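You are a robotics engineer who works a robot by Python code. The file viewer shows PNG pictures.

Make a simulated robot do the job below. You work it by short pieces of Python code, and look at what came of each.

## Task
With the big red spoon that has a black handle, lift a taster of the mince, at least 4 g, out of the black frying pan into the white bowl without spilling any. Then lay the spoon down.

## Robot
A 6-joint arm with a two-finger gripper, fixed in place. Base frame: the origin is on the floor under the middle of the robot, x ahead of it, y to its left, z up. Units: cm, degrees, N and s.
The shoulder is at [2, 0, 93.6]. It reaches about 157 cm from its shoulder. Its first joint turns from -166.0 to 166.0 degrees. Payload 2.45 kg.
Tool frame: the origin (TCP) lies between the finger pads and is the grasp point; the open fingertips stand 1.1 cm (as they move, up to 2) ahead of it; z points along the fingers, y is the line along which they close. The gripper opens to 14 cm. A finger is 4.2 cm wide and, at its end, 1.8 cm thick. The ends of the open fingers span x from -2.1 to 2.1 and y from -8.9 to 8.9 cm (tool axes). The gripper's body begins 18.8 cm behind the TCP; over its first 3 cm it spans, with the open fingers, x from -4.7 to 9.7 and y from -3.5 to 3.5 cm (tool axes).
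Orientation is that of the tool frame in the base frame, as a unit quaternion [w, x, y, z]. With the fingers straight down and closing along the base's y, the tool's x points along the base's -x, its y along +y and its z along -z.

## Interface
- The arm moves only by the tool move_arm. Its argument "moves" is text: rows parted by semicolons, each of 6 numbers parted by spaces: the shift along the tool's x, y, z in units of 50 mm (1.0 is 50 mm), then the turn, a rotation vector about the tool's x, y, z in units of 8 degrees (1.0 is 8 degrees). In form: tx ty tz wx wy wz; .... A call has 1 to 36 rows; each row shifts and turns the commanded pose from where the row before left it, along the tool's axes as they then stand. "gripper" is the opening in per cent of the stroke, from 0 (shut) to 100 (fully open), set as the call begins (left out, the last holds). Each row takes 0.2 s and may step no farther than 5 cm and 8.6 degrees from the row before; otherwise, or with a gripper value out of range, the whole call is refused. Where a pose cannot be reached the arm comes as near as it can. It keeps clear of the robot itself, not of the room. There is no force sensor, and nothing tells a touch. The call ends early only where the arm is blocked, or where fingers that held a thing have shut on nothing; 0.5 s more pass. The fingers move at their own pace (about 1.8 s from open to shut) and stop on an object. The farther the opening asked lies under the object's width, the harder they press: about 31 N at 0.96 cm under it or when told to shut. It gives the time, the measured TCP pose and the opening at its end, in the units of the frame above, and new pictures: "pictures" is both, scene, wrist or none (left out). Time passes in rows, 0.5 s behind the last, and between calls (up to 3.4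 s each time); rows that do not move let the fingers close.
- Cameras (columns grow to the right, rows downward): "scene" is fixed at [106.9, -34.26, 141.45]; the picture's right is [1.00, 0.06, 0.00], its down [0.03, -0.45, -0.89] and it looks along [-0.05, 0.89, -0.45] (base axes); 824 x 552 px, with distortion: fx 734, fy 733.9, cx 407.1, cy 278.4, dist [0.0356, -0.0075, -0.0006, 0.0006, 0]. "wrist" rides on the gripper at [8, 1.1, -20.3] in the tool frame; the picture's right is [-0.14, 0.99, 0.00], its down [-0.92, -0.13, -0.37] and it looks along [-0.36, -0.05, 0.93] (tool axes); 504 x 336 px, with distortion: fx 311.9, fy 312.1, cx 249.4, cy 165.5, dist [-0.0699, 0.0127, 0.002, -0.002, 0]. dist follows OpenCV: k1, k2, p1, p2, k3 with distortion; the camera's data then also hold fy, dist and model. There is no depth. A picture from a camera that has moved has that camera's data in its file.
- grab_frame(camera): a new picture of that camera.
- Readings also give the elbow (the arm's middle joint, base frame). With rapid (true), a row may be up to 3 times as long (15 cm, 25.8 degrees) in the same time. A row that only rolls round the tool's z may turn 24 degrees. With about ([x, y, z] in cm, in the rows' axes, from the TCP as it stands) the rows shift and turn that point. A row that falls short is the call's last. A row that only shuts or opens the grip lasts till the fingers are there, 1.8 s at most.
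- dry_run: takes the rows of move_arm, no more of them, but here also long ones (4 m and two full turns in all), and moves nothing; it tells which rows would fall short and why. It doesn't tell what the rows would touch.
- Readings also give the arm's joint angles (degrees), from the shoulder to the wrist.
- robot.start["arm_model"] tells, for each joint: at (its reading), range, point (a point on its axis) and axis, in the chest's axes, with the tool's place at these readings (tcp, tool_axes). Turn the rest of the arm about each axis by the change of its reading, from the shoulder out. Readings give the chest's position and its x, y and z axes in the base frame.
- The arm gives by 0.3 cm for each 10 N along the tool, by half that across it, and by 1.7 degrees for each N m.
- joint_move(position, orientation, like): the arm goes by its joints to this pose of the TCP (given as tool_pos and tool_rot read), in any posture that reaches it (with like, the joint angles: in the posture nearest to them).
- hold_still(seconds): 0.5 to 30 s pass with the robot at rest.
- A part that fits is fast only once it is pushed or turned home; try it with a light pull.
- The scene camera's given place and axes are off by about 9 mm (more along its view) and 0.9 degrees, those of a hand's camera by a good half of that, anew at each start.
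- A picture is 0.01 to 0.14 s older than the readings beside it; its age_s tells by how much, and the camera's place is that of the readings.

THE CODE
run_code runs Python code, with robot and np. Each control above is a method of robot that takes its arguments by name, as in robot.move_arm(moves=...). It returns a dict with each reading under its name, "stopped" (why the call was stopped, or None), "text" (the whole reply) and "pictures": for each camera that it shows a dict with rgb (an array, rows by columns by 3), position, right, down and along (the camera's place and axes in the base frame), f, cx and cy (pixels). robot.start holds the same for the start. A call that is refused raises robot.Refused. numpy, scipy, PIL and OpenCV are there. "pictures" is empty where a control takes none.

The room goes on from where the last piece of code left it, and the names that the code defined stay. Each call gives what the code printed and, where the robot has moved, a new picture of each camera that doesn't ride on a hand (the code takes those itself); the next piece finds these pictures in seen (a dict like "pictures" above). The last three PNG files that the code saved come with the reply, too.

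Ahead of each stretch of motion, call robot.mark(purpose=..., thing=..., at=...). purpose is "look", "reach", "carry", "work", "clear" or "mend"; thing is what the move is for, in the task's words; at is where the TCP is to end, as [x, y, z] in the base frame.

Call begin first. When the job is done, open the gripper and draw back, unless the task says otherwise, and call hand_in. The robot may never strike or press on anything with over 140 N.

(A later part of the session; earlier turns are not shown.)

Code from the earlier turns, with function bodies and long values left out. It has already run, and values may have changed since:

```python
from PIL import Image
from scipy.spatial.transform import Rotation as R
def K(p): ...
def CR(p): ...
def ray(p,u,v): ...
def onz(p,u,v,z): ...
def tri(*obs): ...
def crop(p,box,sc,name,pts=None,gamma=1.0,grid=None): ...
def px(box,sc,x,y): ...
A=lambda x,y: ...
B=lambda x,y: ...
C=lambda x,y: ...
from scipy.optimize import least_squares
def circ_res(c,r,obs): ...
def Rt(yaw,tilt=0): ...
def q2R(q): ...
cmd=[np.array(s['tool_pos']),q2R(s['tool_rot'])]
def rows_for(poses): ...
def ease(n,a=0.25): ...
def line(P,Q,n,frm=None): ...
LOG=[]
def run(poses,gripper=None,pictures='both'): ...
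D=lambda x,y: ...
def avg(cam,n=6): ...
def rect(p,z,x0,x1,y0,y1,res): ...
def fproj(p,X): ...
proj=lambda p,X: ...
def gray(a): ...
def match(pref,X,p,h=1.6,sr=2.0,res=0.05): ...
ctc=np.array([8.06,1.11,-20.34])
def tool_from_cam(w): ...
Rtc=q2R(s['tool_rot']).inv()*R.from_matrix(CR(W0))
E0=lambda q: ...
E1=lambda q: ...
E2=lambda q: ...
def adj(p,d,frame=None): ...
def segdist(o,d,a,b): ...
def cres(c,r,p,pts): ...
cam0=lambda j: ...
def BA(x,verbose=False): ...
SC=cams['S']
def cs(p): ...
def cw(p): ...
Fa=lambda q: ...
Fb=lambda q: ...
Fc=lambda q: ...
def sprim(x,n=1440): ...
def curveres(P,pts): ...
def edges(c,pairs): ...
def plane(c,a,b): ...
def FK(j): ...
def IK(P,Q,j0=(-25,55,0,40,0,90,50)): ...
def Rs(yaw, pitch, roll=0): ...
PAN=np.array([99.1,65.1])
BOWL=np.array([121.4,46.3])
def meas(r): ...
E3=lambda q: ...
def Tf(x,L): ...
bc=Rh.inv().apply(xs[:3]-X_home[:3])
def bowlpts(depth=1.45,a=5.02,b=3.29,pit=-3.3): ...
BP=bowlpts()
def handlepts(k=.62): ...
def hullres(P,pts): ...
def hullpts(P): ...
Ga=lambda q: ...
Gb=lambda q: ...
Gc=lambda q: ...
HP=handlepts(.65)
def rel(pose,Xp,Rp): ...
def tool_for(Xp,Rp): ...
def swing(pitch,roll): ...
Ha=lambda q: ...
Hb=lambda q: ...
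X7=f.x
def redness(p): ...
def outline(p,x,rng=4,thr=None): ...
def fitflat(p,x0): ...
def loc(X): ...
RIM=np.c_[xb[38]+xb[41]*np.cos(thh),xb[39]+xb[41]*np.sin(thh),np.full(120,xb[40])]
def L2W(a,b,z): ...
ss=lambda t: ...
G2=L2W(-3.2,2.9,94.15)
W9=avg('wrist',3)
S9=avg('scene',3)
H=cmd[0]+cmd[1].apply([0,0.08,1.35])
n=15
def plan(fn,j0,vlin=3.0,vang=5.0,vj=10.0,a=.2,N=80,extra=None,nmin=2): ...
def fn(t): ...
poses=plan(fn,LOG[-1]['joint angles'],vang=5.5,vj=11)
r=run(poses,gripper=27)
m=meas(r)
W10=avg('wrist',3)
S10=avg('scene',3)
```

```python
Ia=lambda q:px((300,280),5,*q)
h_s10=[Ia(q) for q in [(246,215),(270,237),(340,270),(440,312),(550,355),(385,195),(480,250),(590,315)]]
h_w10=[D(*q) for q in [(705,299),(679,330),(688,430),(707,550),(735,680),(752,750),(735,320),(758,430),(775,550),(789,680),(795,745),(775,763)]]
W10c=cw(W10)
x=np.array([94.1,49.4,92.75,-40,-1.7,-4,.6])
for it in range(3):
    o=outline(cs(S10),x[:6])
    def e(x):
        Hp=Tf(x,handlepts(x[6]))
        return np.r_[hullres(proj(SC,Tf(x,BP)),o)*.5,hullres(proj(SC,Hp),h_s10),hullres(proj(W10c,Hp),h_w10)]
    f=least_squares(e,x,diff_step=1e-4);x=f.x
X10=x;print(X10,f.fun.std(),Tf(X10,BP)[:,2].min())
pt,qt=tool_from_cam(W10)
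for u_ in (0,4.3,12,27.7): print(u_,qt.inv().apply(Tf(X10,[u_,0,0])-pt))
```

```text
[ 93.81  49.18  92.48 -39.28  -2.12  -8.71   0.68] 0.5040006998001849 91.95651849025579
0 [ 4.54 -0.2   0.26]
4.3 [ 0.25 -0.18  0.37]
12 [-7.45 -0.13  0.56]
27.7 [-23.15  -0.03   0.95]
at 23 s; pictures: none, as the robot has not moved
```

```python
robot.mark(purpose='reach',thing='big red spoon with a black handle',at=cmd[0].tolist())
r=run([(cmd[0].copy(),cmd[1])],gripper=6);meas(r)
W11=r['pictures']['wrist'];S11=r['pictures']['scene']
GRASP2=(cmd[0].copy(),cmd[1])
if 1.2<r['grip_width']<1.9:
    robot.mark(purpose='carry',thing='big red spoon to the black frying pan',at=[73,65,110])
    r=run(line(cmd[0]+[-1,0.8,6],Rs(-39,-1.7,90),6));meas(r)
W12=avg('wrist',3);S12=avg('scene',3)
Image.fromarray(np.hstack([p['rgb'][80:,195:295] for p in (W10,W11,W12)])).resize((1200,1024),Image.BICUBIC).save('w.png')
crop(S12,(300,230,580,410),5,'a.png',grid=20,gamma=0.7)
```

```text
t 24.2 stopped None pos [97.26, 46.21, 92.92] err [ 0.05 -0.11  0.04] rot err [0.07 0.06 0.03] grip 1.35 j [-16.4, 43.0, 0.0, 113.6, 144.9, 70.6, -78.5]
cam-derived [97.18 46.16 92.9 ] [ 0.08 -0.04 -0.08]
t 25.9 stopped None pos [96.08, 47.27, 98.87] err [-0.13  0.15 -0.01] rot err [-0.07 -0.33  0.52] grip 1.24 j [-16.8, 38.7, 0.0, 113.7, 142.9, 67.4, -74.9]
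cam-derived [96.01 47.15 98.75] [-0.02 -0.18  0.47]
at 26 s; pictures: scene, w.png, a.png
```

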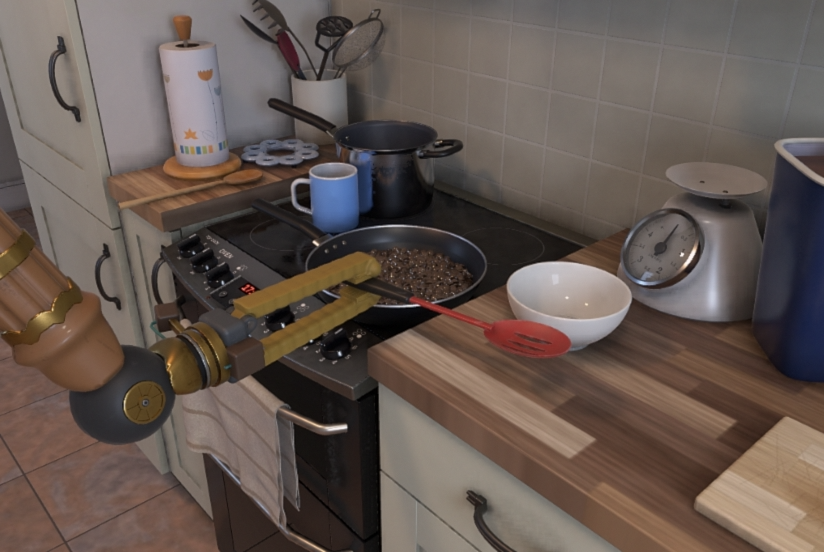

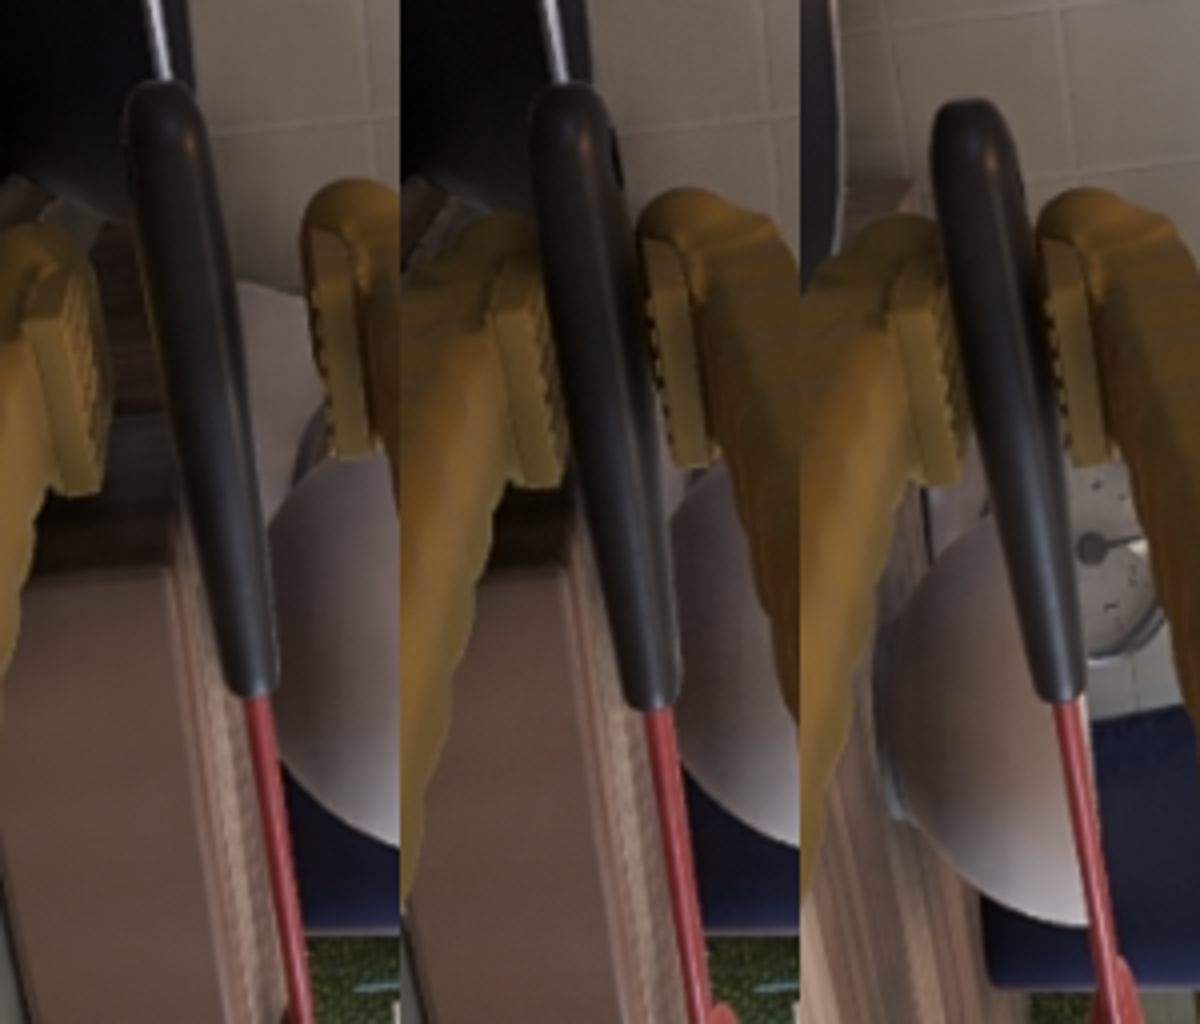

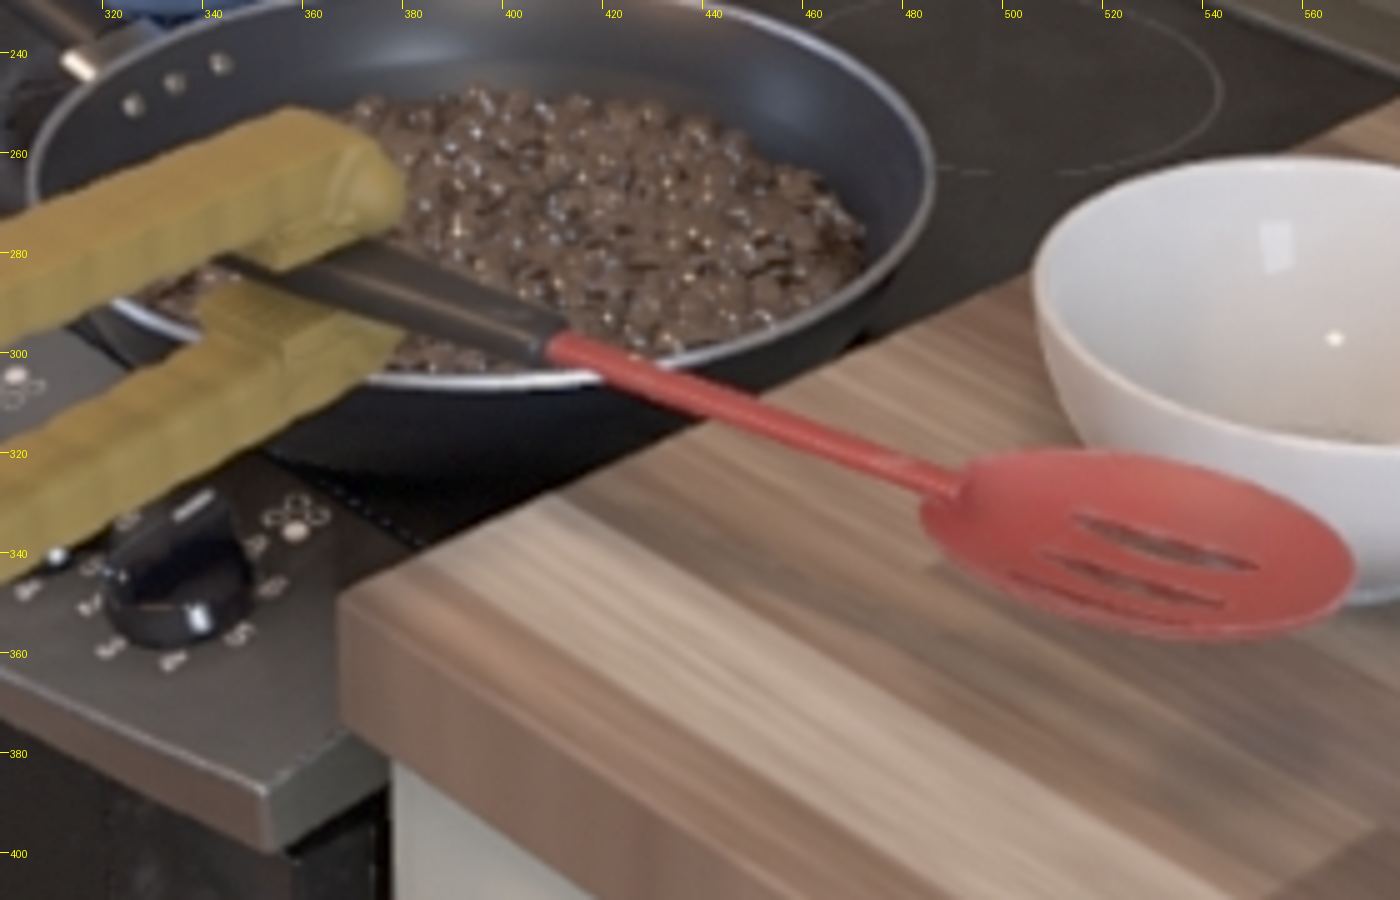

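```python
def fitheld(S,W,pose,x0,hs,hw,rootw=None,bo=None,name=None,ret=False):
    # x0: spoon pose in the tool frame
    pt,qt=pose; Wc=dict(W); Wc['position']=pt+qt.apply(ctc); Wc['right'],Wc['down'],Wc['along']=(qt*Rtc).as_matrix().T; Wc=cw(Wc)
    Rb=qt*Rs(0,0,90).inv()
    T=lambda x,L:pt+Rb.apply(Tf(x,L)); x=np.array(x0,float)
    wx=lambda x:np.r_[T(x,[0,0,0]),(Rb*R.from_euler('ZYX',x[3:6],degrees=True)).as_euler('ZYX',degrees=True)]
    for it in range(4):
        o=outline(cs(S),wx(x),rng=5) if bo is None else bo
        def e(x):
            Hp=T(x,handlepts(.58)); out=[hullres(proj(SC,T(x,BP)),o)*(.5 if bo is None else 1)]
            if hs: out.append(hullres(proj(SC,Hp),hs))
            if hw: out.append(hullres(proj(Wc,Hp),hw))
            return np.concatenate(out)
        f=least_squares(e,x,loss='soft_l1');x=f.x
    print('in hand',x,'rms',f.fun.std().round(2),'world',wx(x),'tip',T(x,TIP),'centre',T(x,bc),'grip pt',Tf(x,[4.4,0,0]))
    return x,wx(x)
TIP=BP[0].copy();print(TIP)
Jw=lambda q,k:px((195,80),4,q[0]-400*k,q[1])
hw12=[Jw(q,2) for q in [(968,98),(940,110),(931,150),(945,270),(975,440),(1005,580),(1033,692),(1060,703),(1084,685),(1075,560),(1040,270),(1016,140),(1000,108)]]
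hs12=[Ia(q) for q in [(400,324),(470,345),(535,363),(380,240),(470,275),(560,313)]]
xh,xw=fitheld(S12,W12,meas(LOG[-1]),[-4.4,0,0,5,-1,0],hs12,hw12)
hw11=[Jw(q,1) for q in [(570,82),(540,95),(529,135),(540,270),(565,440),(598,590),(624,700),(650,712),(681,690),(673,560),(640,260),(616,130),(600,92)]]
fitheld(S11,W11,meas(LOG[-2]),[-4.4,0,0,1,-1,5],None,hw11)
crop(S12,(300,230,580,410),5,'a.png',gamma=0.7,pts=np.vstack([hullpts(proj(SC,Tf(xw,BP))),hullpts(proj(SC,Tf(xw,HP)))]))
```

```text
[32.72  0.    0.35]
cam-derived [96.01 47.15 98.75] [-0.02 -0.18  0.47]
in hand [-4.6  -2.77  0.19 12.64  1.98  1.5 ] rms 10.04 world [ 90.72  47.97  98.9  -26.59   0.79   1.27] tip [119.98  33.32  98.8 ] centre [115.5   35.57  98.58] grip pt [-0.31 -1.81  0.04]
cam-derived [97.18 46.16 92.9 ] [ 0.13 -1.74 -0.08]
in hand [-4.85 -1.41  0.06  4.11  1.02  9.05] rms 0.63 world [ 92.62  48.28  92.82 -36.6   -0.72   8.85] tip [118.86  28.73  93.57] centre [114.86  31.75  93.23] grip pt [-0.46 -1.1  -0.02]
at 26 s; pictures: a.png
```

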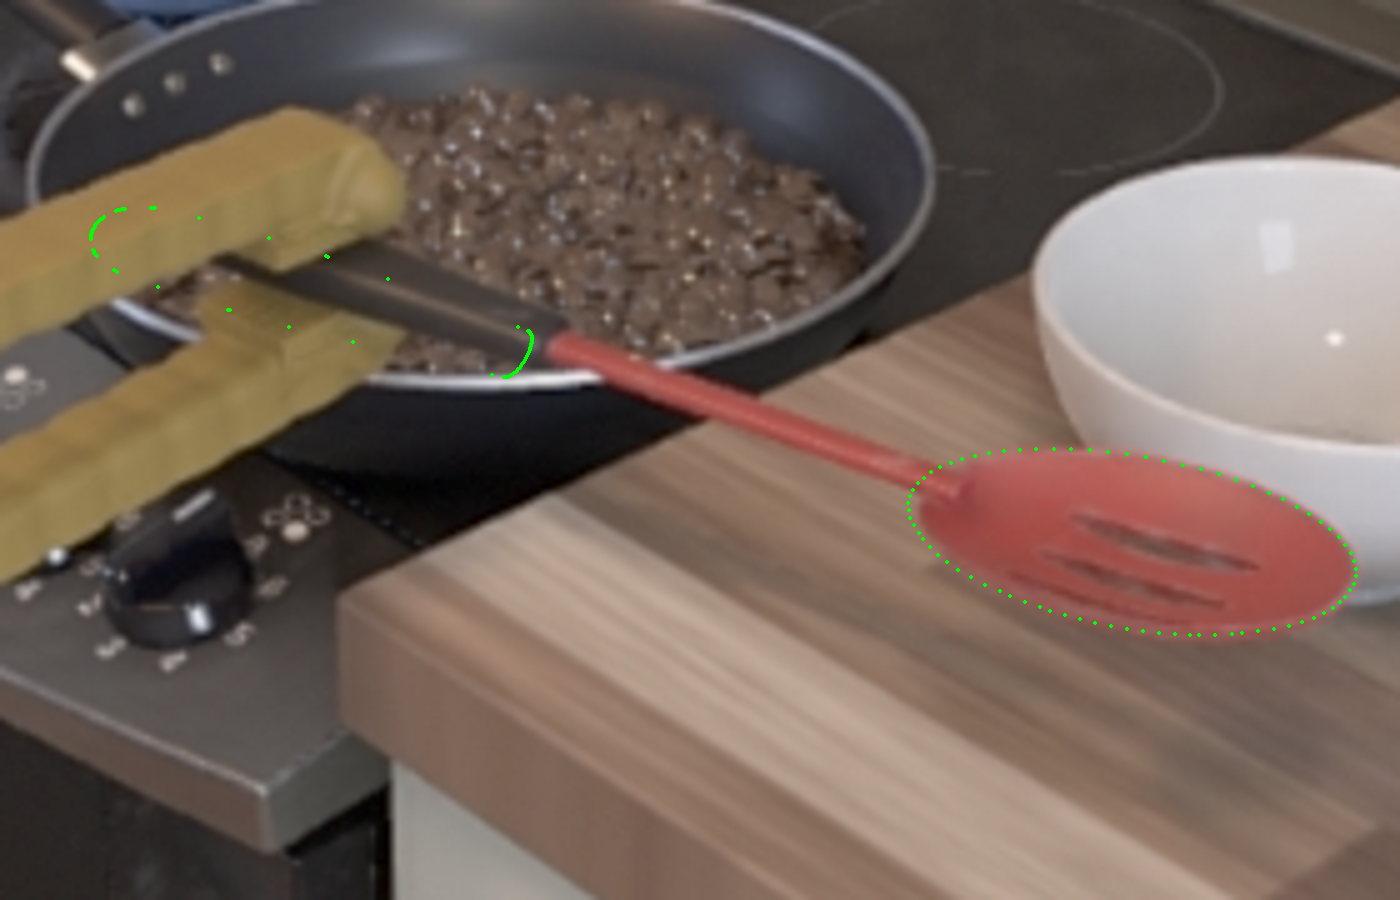

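```python
Ja=lambda q:px((300,230),5,*q)
hs12=[Ja(q) for q in [(222,262),(300,296),(400,324),(470,345),(535,363),(380,240),(470,275),(560,313)]]
bo12=[Ja(q) for q in [(975,457),(1060,448),(1160,455),(1260,483),(1330,525),(1355,568),(1330,610),(1270,633),(1190,640),(1100,627),(1010,592),(945,550),(920,513)]]
xh,xw=fitheld(S12,W12,meas(LOG[-1]),[-4.4,0,0,5,-1,0],hs12,hw12,bo=bo12)
x10=fitheld(S10,W10,meas(LOG[-3]),[-4.4,0,0,1,-1,-7],h_s10,h_w10)
crop(S12,(300,230,580,410),5,'a.png',gamma=0.7,pts=np.vstack([hullpts(proj(SC,Tf(xw,BP))),hullpts(proj(SC,Tf(xw,HP)))]))
ims=[]
for S,l in ((S10,-3),(S11,-2),(S12,-1)):
    u,v=np.round(proj(SC,meas(LOG[l])[0])[0]).astype(int); ims.append(S['rgb'][v-30:v+40,u-35:u+65]); print(proj(SC,meas(LOG[l])[0]))
Image.fromarray((255*(np.vstack(ims)/255)**.6).astype(np.uint8)).resize((600,1260),Image.BICUBIC).save('b.png')
```

```text
cam-derived [96.01 47.15 98.75] [-0.02 -0.18  0.47]
in hand [-4.31 -0.5  -0.07  5.54 -0.34  2.58] rms 0.89 world [ 92.38  49.55  98.65 -33.69  -1.55   2.5 ] tip [119.58  31.4   99.88] centre [115.43  34.18  99.46] grip pt [ 0.06 -0.08 -0.04]
cam-derived [97.08 46.02 92.82] [ 0.05 -1.7  -0.08]
in hand [-4.59  0.05 -0.18  1.65 -0.32 -8.91] rms 0.69 world [ 93.71  49.12  92.51 -39.06  -2.08  -8.97] tip [119.12  28.57  94.04] centre [115.21  31.68  93.58] grip pt [-0.2   0.18 -0.15]
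cam-derived [97.08 46.02 92.82] [ 0.05 -1.7  -0.08]
cam-derived [97.08 46.02 92.82] [ 0.05 -1.7  -0.08]
[[369.46 325.78]]
cam-derived [97.18 46.16 92.9 ] [ 0.13 -1.74 -0.08]
cam-derived [97.18 46.16 92.9 ] [ 0.13 -1.74 -0.08]
[[370.1 324.9]]
cam-derived [96.01 47.15 98.75] [-0.02 -0.18  0.47]
cam-derived [96.01 47.15 98.75] [-0.02 -0.18  0.47]
[[360.4  279.87]]
at 26 s; pictures: a.png, b.png
```

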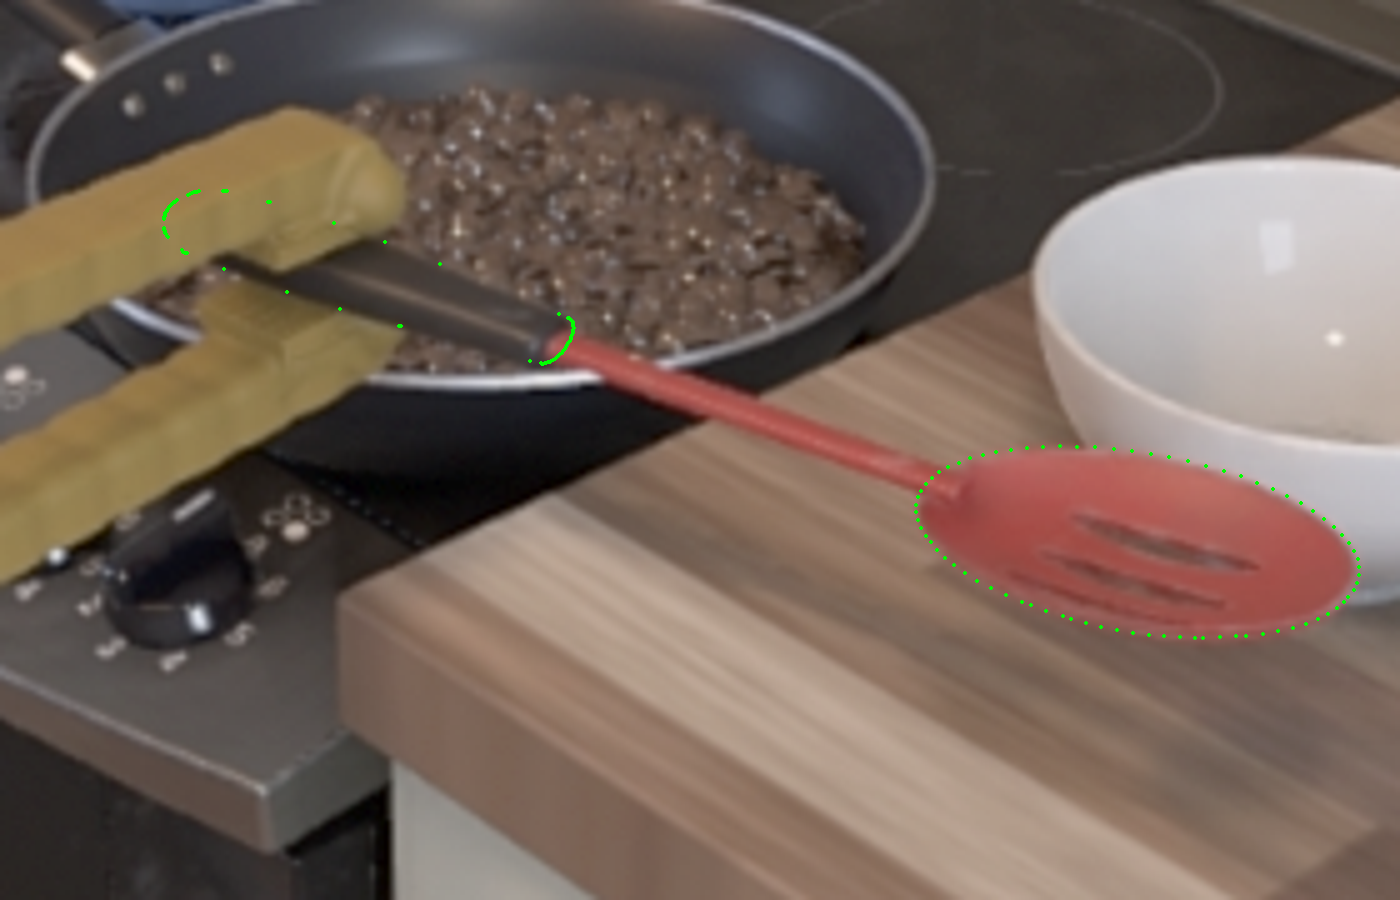

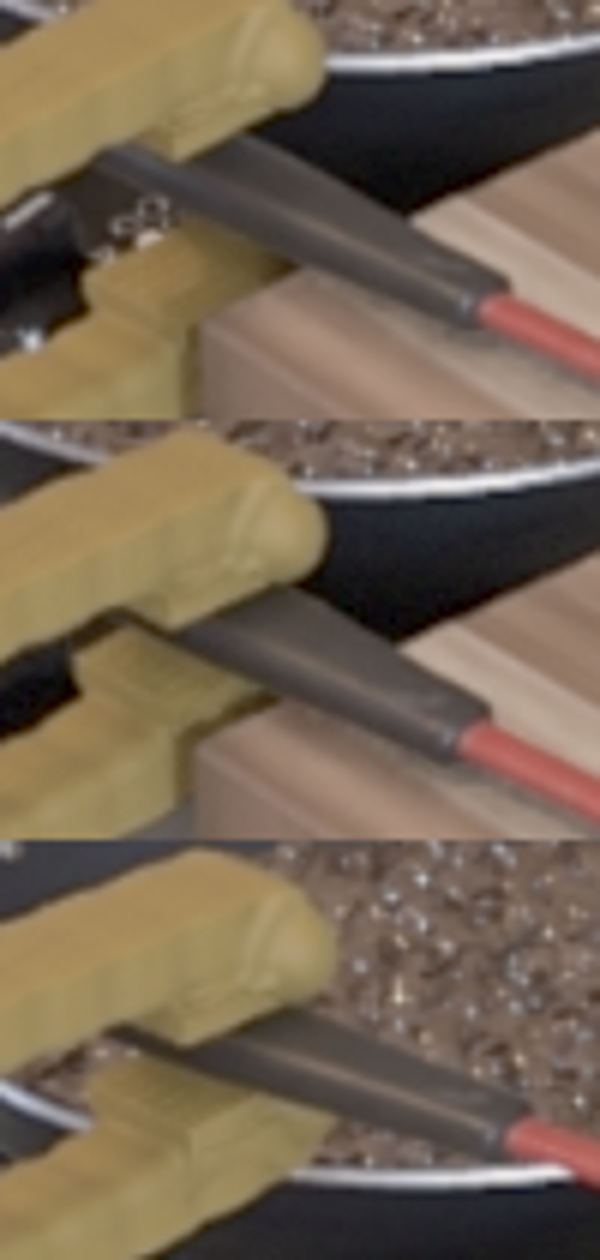

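```python
def hand_for(pt_sp,Xw,ypr,xh_=None):
    xh_=xh if xh_ is None else xh_
    Rw=R.from_euler('ZYX',ypr,degrees=True); Rb=Rw*R.from_euler('ZYX',xh_[3:6],degrees=True).inv()
    return np.array(Xw)-Rb.apply(Tf(xh_,pt_sp)),Rb*Rs(0,0,90)
def spoon_w(pose,L): return pose[0]+(pose[1]*Rs(0,0,90).inv()).apply(Tf(xh,L))
def spoon_ypr(pose): return (pose[1]*Rs(0,0,90).inv()*R.from_euler('ZYX',xh[3:6],degrees=True)).as_euler('ZYX',degrees=True)
SH=np.c_[np.linspace(0,23,47),np.zeros(47),np.where(np.linspace(0,23,47)<12.2,-.75,-.3)]
ALL=np.vstack([BP,SH])
FING=np.array([[x,y,z] for x in(-2.1,0,2.1) for y in(-3.1,3.1) for z in np.linspace(-19,2,15)])
def clear(pose):
    X=spoon_w(pose,ALL);F=pose[0]+pose[1].apply(FING)
    dr=lambda X,c,r,z:np.hypot(np.linalg.norm(X[:,:2]-c,axis=1)-r,X[:,2]-z).min()
    rr=np.linalg.norm(X[:,:2]-PAN,axis=1); wall=np.interp(rr,[0,9,10.3,11.4,12.3,13.3,13.31],[88.1,88.1,88.45,89.3,90.6,92.6,80])
    return np.array([dr(X,BOWL,7.35,98.9),dr(X,PAN,13.45,92.6),dr(F,PAN,13.45,92.6),dr(F,BOWL,7.35,98.9),X[:,2].min(),F[:,2].min(),(X[:,2]-wall).min()])
def bez(Ps,t):
    Ps=[np.array(p,float) for p in Ps]
    while len(Ps)>1: Ps=[a+(b-a)*t for a,b in zip(Ps,Ps[1:])]
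    return Ps[0]
YS=-8;dS=np.array([np.cos(np.radians(YS)),np.sin(np.radians(YS))])
lane=lambda rr,z:np.r_[PAN+rr*dS,z]
t0=spoon_w(cmd,TIP);y0=spoon_ypr(cmd);print(t0,y0)
def fn(t): return hand_for(TIP,bez([t0,[114,36,105],[99,61,103],lane(-3,92.5)],t),y0+(np.array([YS,36,0])-y0)*np.array([t,t*t,t]))
poses=plan(fn,LOG[-1]['joint angles'],vlin=3.5,vang=5.5,extra=(np.array([-28,0,0]),4.5),a=.25)
for p in poses: print(p[0],clear(p))
print(robot.dry_run(moves=rows_for(poses))['text'])
```

```text
[119.81  31.4  100.19] [-33.46  -2.03   2.41]
rows 19 jmin [-30.78  27.77  -0.   113.7  121.59  61.41 -75.28] jmax [-16.76  38.65   0.   119.92 142.47  67.65 -22.66]
[95.93 47.16 99.05] [ 2.93  6.57  3.88 15.46 98.1  95.89 18.1 ]
[95.08 47.38 99.52] [ 3.01  7.09  4.3  16.23 98.58 96.35 18.58]
[ 93.7   47.93 100.23] [ 3.19  7.86  4.92 17.58 99.31 97.07 19.31]
[ 91.83  48.96 101.1 ] [ 3.47  8.77  5.72 19.53 99.99 97.95 19.99]
[ 89.53  50.52 102.08] [  3.84   9.55   6.67  22.08 100.55  98.95  20.55]
[ 87.22  52.35 103.  ] [  4.32  10.02   7.42  24.82 100.91  99.81  20.91]
[ 85.    54.28 103.85] [  4.98  10.31   8.19  27.59 101.09 100.59  21.09]
[ 82.86  56.27 104.63] [  6.1    9.45   9.04  30.38 101.08 101.3   21.08]
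[ 80.8   58.29 105.38] [  7.73   8.53  10.02  33.17 100.92 101.97   9.  ]
[ 78.85  60.31 106.1 ] [  9.83   7.99  11.19  35.94 100.57 102.6    8.07]
[ 77.02  62.3  106.78] [ 12.26   7.85  12.56  38.44 100.03 103.2    8.52]
[ 75.4   64.18 107.42] [ 14.89   8.06  14.05  40.62  99.26 103.75  11.16]
[ 74.06  65.88 107.99] [ 17.55   8.4   15.51  42.32  98.22 104.24  10.12]
[ 73.16  67.26 108.46] [ 20.06   7.92  16.75  43.36  96.91 104.63   8.81]
[ 72.76  68.18 108.76] [ 22.12   6.79  17.54  43.66  95.44 104.89   7.34]
[ 72.79  68.61 108.9 ] [ 23.47   5.79  17.85  43.43  94.18 105.     6.08]
[ 72.98  68.78 108.94] [ 24.29   5.09  17.89  43.03  93.21 105.03   5.11]
[ 73.16  68.82 108.94] [ 24.73   4.69  17.85  42.69  92.62 105.02   4.52]
[ 73.23  68.82 108.93] [ 24.87   4.57  17.83  42.57  92.42 105.02   4.32]
every row is in reach
at 26 s; pictures: scene
```

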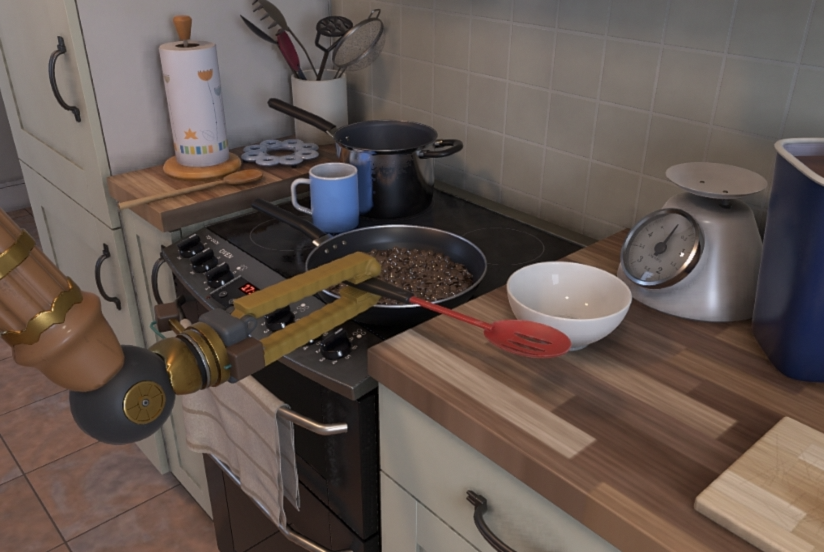

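```python
robot.mark(purpose='carry',thing='big red spoon to the black frying pan',at=poses[-1][0].tolist())
r=run(poses);meas(r)
W13=avg('wrist',3);S13=avg('scene',3)
Image.fromarray(np.hstack([(255*(p['rgb'][80:,195:295]/255)**.7).astype(np.uint8) for p in (W11,W12,W13)])).resize((1200,1024),Image.BICUBIC).save('w.png')
crop(S13,(170,130,450,310),5,'a.png',grid=20,gamma=0.7,pts=hullpts(proj(SC,spoon_w(cmd,BP)))[::3])
```

```text
t 30.1 stopped None pos [73.35, 68.73, 108.88] err [ 0.12 -0.09 -0.05] rot err [0.12 0.01 0.06] grip 1.24 j [-29.9, 28.8, 0.0, 113.7, 121.4, 61.9, -22.5]
cam-derived [ 73.2   68.68 108.88] [ 0.11  0.   -0.16]
at 30 s; pictures: scene, w.png, a.png
```

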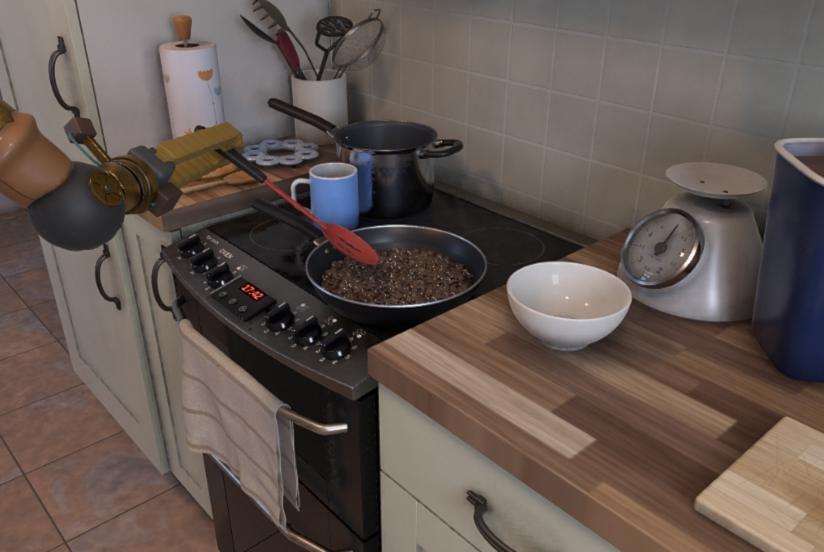

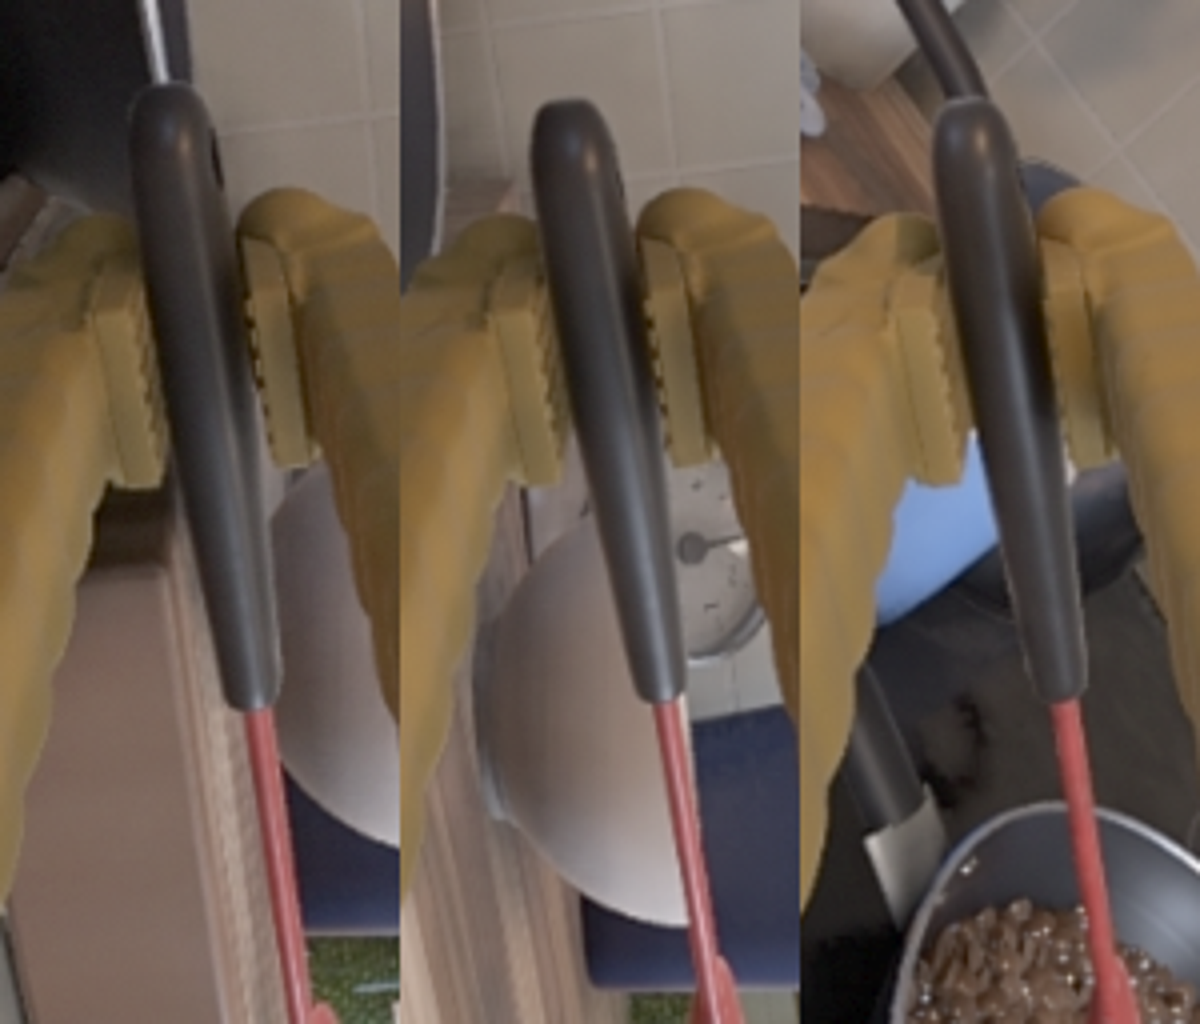

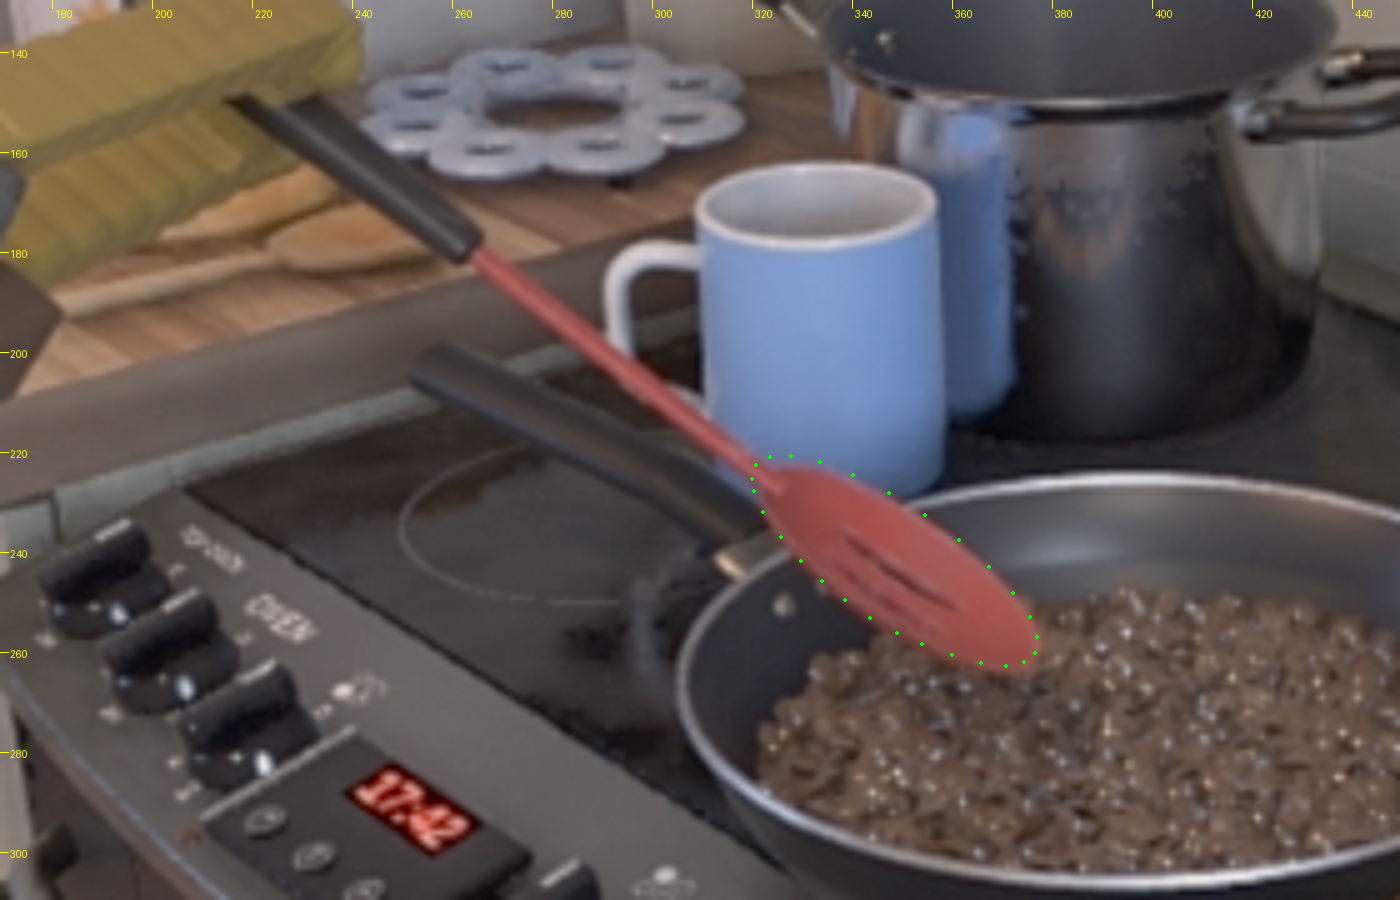

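```python
from scipy.interpolate import PchipInterpolator,CubicSpline
xh=xh.copy();xh[0]+=0.15;xh[4]+=0.2
print(spoon_w(cmd,TIP),spoon_ypr(cmd))
def keyfn(keys,pt_sp):
    keys=np.array(keys,float); d=np.r_[0,np.cumsum(np.linalg.norm(np.diff(keys,axis=0)*[1,1,1,.2,.2,.2],axis=1))]; sp=PchipInterpolator(d/d[-1],keys)
    return lambda t:hand_for(pt_sp,sp(t)[:3],sp(t)[3:])
here=lambda pt_sp:np.r_[spoon_w(cmd,pt_sp),spoon_ypr(cmd)]
fn=keyfn([here(TIP),[*lane(-1.7,89.8),YS,37,0],[*lane(-0.3,88.6),YS,37,0],[*lane(1.8,88.25),YS,36,0],[*lane(6.5,88.3),YS,31,0]],TIP)
poses=plan(fn,LOG[-1]['joint angles'],vlin=1.0,vang=2,extra=(np.array([-28,0,0]),.85),a=.15)
for p in poses: print(p[0],clear(p))
robot.mark(purpose='work',thing='mince in the black frying pan',at=poses[-1][0].tolist())
r=run(poses,gripper=3.5);meas(r)
W14=avg('wrist',3);S14=avg('scene',3)
Image.fromarray(np.hstack([(255*(p['rgb'][80:,195:325]/255)**.7).astype(np.uint8) for p in (W13,W14)])).resize((1040,1024),Image.BICUBIC).save('w.png')
crop(S14,(295,200,505,335),7,'a.png',grid=20,gamma=0.7,pts=np.vstack([hullpts(proj(SC,spoon_w(cmd,BP)))[::3],proj(SC,RIM[::6])]))
```

```text
[96.18 65.49 92.32] [-8.01 36.2  -0.01]
rows 18 jmin [-30.01  28.82  -0.   107.86 119.61  61.95 -28.37] jmax [-26.64  36.26   0.   113.84 121.6   64.43 -22.6 ]
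[ 73.28  68.82 108.82] [ 24.86   4.47  17.72  42.48  92.1  104.91   4.  ]
[ 73.45  68.8  108.49] [ 24.86   4.33  17.37  42.21  91.7  104.57   3.6 ]
[ 73.79  68.75 107.94] [ 24.83   4.19  16.76  41.72  91.06 104.03   2.96]
[ 74.21  68.7  107.37] [ 24.73   4.15  16.08  41.15  90.4  103.46   2.3 ]
[ 74.64  68.64 106.8 ] [ 24.59   4.21  15.37  40.58  89.79 102.89   1.69]
[ 75.11  68.58 106.24] [ 24.41   4.04  14.65  39.98  89.23 102.33   1.13]
[ 75.65  68.5  105.75] [ 24.15   3.99  13.92  39.34  88.74 101.84   0.64]
[ 76.31  68.41 105.45] [ 23.72   4.16  13.22  38.62  88.45 101.54   0.35]
[ 76.95  68.32 105.17] [ 23.22   4.39  12.55  37.95  88.29 101.26   0.19]
[ 77.56  68.23 104.89] [ 22.68   4.65  11.89  37.31  88.19 100.98   0.09]
[ 78.18  68.14 104.68] [ 22.1    4.96  11.28  36.68  88.17 100.77   0.07]
[ 78.77  68.06 104.43] [ 21.52   5.24  10.66  36.08  88.17 100.52   0.07]
[ 79.34  67.98 104.15] [ 20.96   5.48  10.04  35.49  88.17 100.23   0.07]
[ 79.87  67.91 103.81] [20.4   5.67  9.41 34.94 88.17 99.9   0.07]
[ 80.38  67.83 103.44] [19.85  5.82  8.76 34.4  88.18 99.53  0.08]
[ 80.84  67.77 103.06] [19.36  5.8   8.15 33.93 88.19 99.16  0.09]
[ 81.1   67.73 102.82] [19.07  5.7   7.78 33.66 88.2  98.92  0.1 ]
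[ 81.19  67.72 102.74] [18.98  5.67  7.65 33.57 88.2  98.84  0.1 ]
t 33.9 stopped None pos [81.1, 67.75, 102.63] err [-0.09  0.03 -0.11] rot err [-0.1   0.11 -0.06] grip 1.24 j [-26.5, 36.3, 0.0, 107.9, 119.6, 64.6, -28.4]
cam-derived [ 80.97  67.53 102.75] [ 0.1   0.17 -0.05]
at 35 s; pictures: scene, w.png, a.png
```

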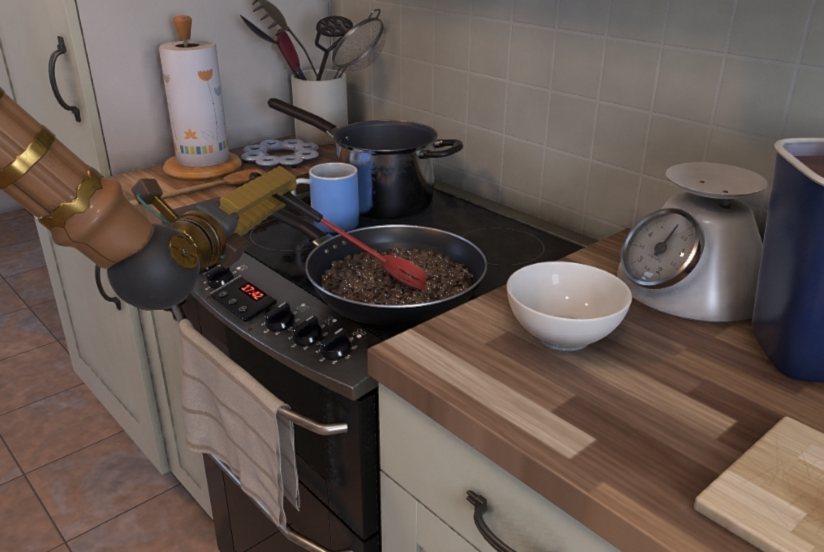

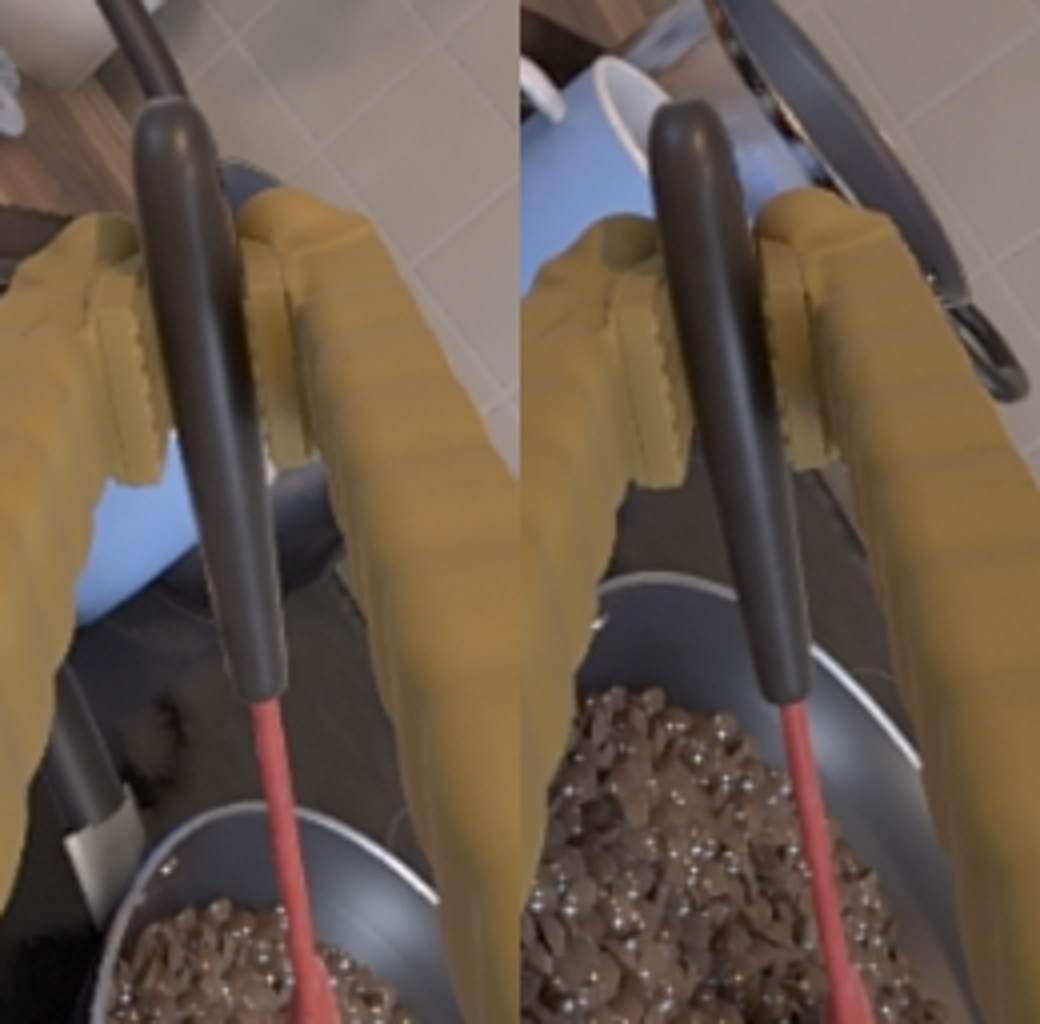

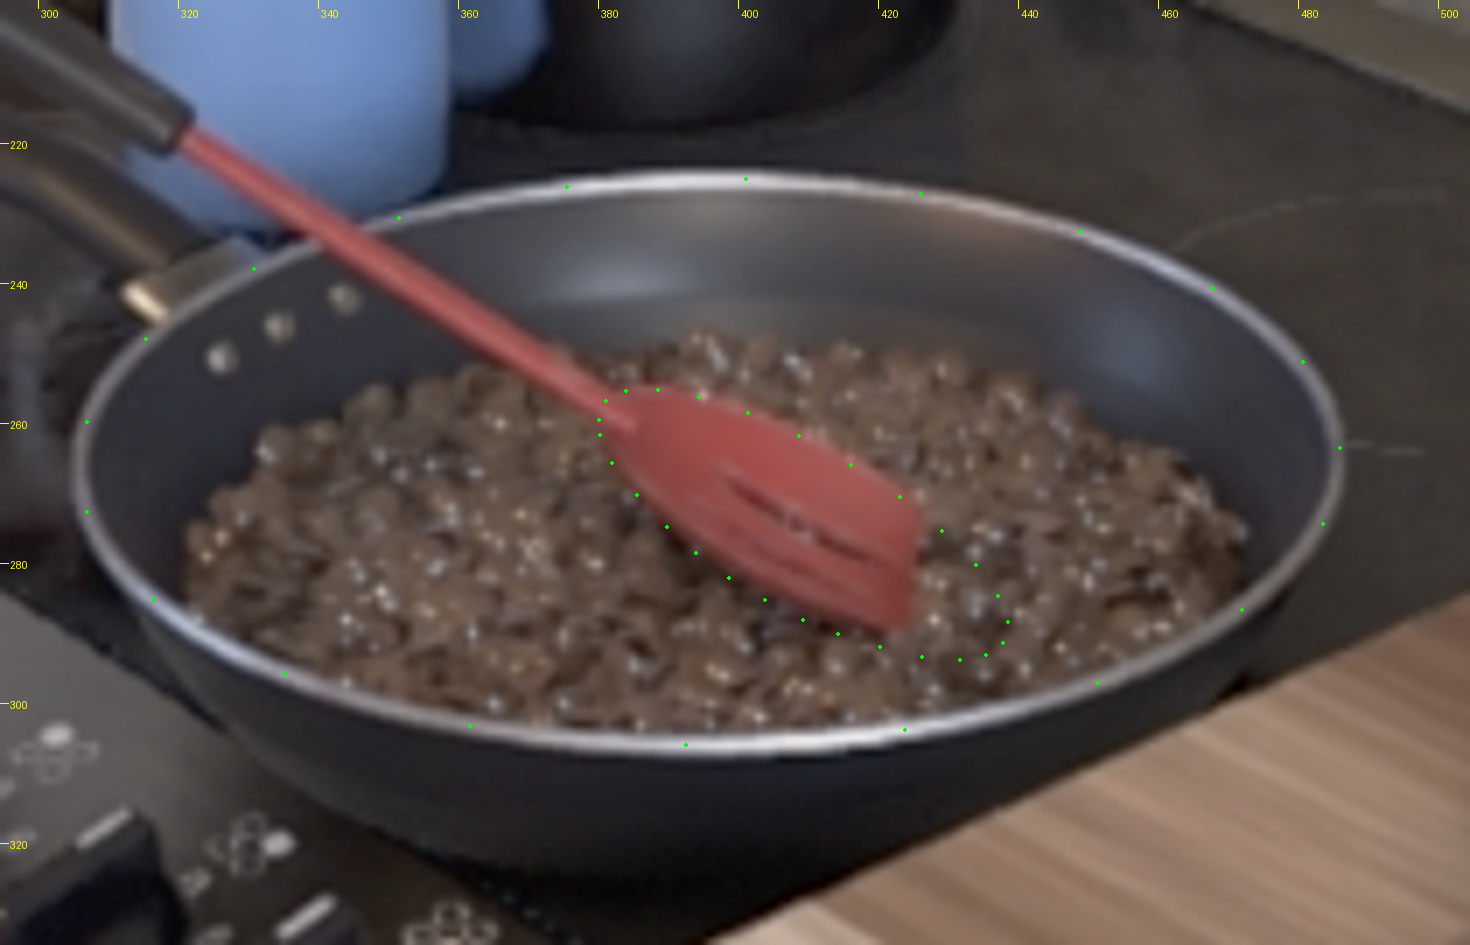

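```python
fn=keyfn([here(TIP),[*lane(8.5,88.45),YS,23,0],[*lane(10.1,88.9),YS,17.5,0],[*lane(11.1,89.7),YS,14.5,0],[*lane(11.9,91.1),YS,11.5,0],[*lane(11.9,93),YS,8.3,0],[*lane(10.5,97),YS,3,0]],TIP)
poses=plan(fn,LOG[-1]['joint angles'],vlin=1.2,vang=2.2,extra=(np.array([-28,0,0]),.8),a=.15)
for p in poses: print(p[0],clear(p))
robot.mark(purpose='work',thing='mince in the black frying pan',at=poses[-1][0].tolist())
r=run(poses);meas(r)
W15=avg('wrist',3);S15=avg('scene',3)
Image.fromarray(np.hstack([(255*(p['rgb'][80:,195:325]/255)**.7).astype(np.uint8) for p in (W13,W15)])).resize((1040,1024),Image.BICUBIC).save('w.png')
crop(S15,(295,190,505,325),7,'a.png',grid=20,gamma=0.7,pts=np.vstack([hullpts(proj(SC,spoon_w(cmd,BP)))[::3],proj(SC,RIM[::6])]))
```

```text
rows 22 jmin [-27.05  36.26  -0.   107.54 119.63  64.43 -62.29] jmax [-26.18  41.31   0.   109.64 124.95  68.   -28.37]
[ 81.18  67.72 102.61] [18.93  5.58  7.54 33.56 88.2  98.72  0.1 ]
[ 81.17  67.72 102.23] [18.8   5.33  7.21 33.55 88.19 98.34  0.09]
[ 81.17  67.72 101.6 ] [18.57  4.93  6.66 33.52 88.18 97.72  0.08]
[ 81.22  67.72 100.76] [18.26  4.46  5.93 33.46 88.17 96.9   0.07]
[81.31 67.7  99.94] [17.93  4.01  5.21 33.37 88.17 96.1   0.07]
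[81.45 67.68 99.12] [17.58  3.55  4.5  33.24 88.16 95.31  0.06]
[81.65 67.66 98.34] [17.21  3.1   3.81 33.09 88.19 94.56  0.09]
[81.9  67.62 97.62] [16.78  2.69  3.16 32.9  88.27 93.88  0.17]
[82.2  67.58 97.  ] [16.3   2.36  2.57 32.67 88.44 93.3   0.34]
[82.55 67.53 96.66] [15.71  2.26  2.06 32.4  88.79 92.99  0.53]
[82.86 67.49 96.48] [15.11  2.27  1.63 32.18 89.26 92.85  0.71]
[83.14 67.45 96.47] [14.5   2.41  1.27 31.98 89.82 92.88  0.8 ]
[83.1  67.45 96.53] [14.04  1.94  1.25 32.1  90.49 92.98  1.42]
[82.99 67.47 96.65] [13.66  1.6   1.33 32.3  91.17 93.14  2.2 ]
[82.9  67.48 96.83] [13.31  1.6   1.45 32.47 91.88 93.35  2.99]
[82.76 67.5  97.05] [13.04  2.02  1.65 32.69 92.57 93.61  3.88]
[82.52 67.53 97.27] [12.89  2.64  1.95 33.01 93.26 93.87  3.97]
[82.21 67.58 97.52] [12.85  3.38  2.33 33.4  93.93 94.15  4.64]
[81.84 67.63 97.79] [12.91  4.09  2.76 33.84 94.58 94.45  4.27]
[81.54 67.67 98.01] [13.01  4.34  3.13 34.2  95.06 94.7   4.92]
[81.35 67.7  98.15] [13.09  4.5   3.35 34.43 95.34 94.85  4.72]
[81.28 67.71 98.2 ] [13.12  4.55  3.43 34.5  95.44 94.9   4.65]
t 39.2 stopped None pos [81.37, 67.49, 98.27] err [ 0.09 -0.22  0.07] rot err [-0.03  0.16  0.38] grip 1.24 j [-26.9, 39.6, 0.0, 109.6, 124.8, 68.1, -61.8]
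cam-derived [81.2  67.48 98.2 ] [-0.02  0.12  0.29]
at 39 s; pictures: scene, w.png, a.png
```

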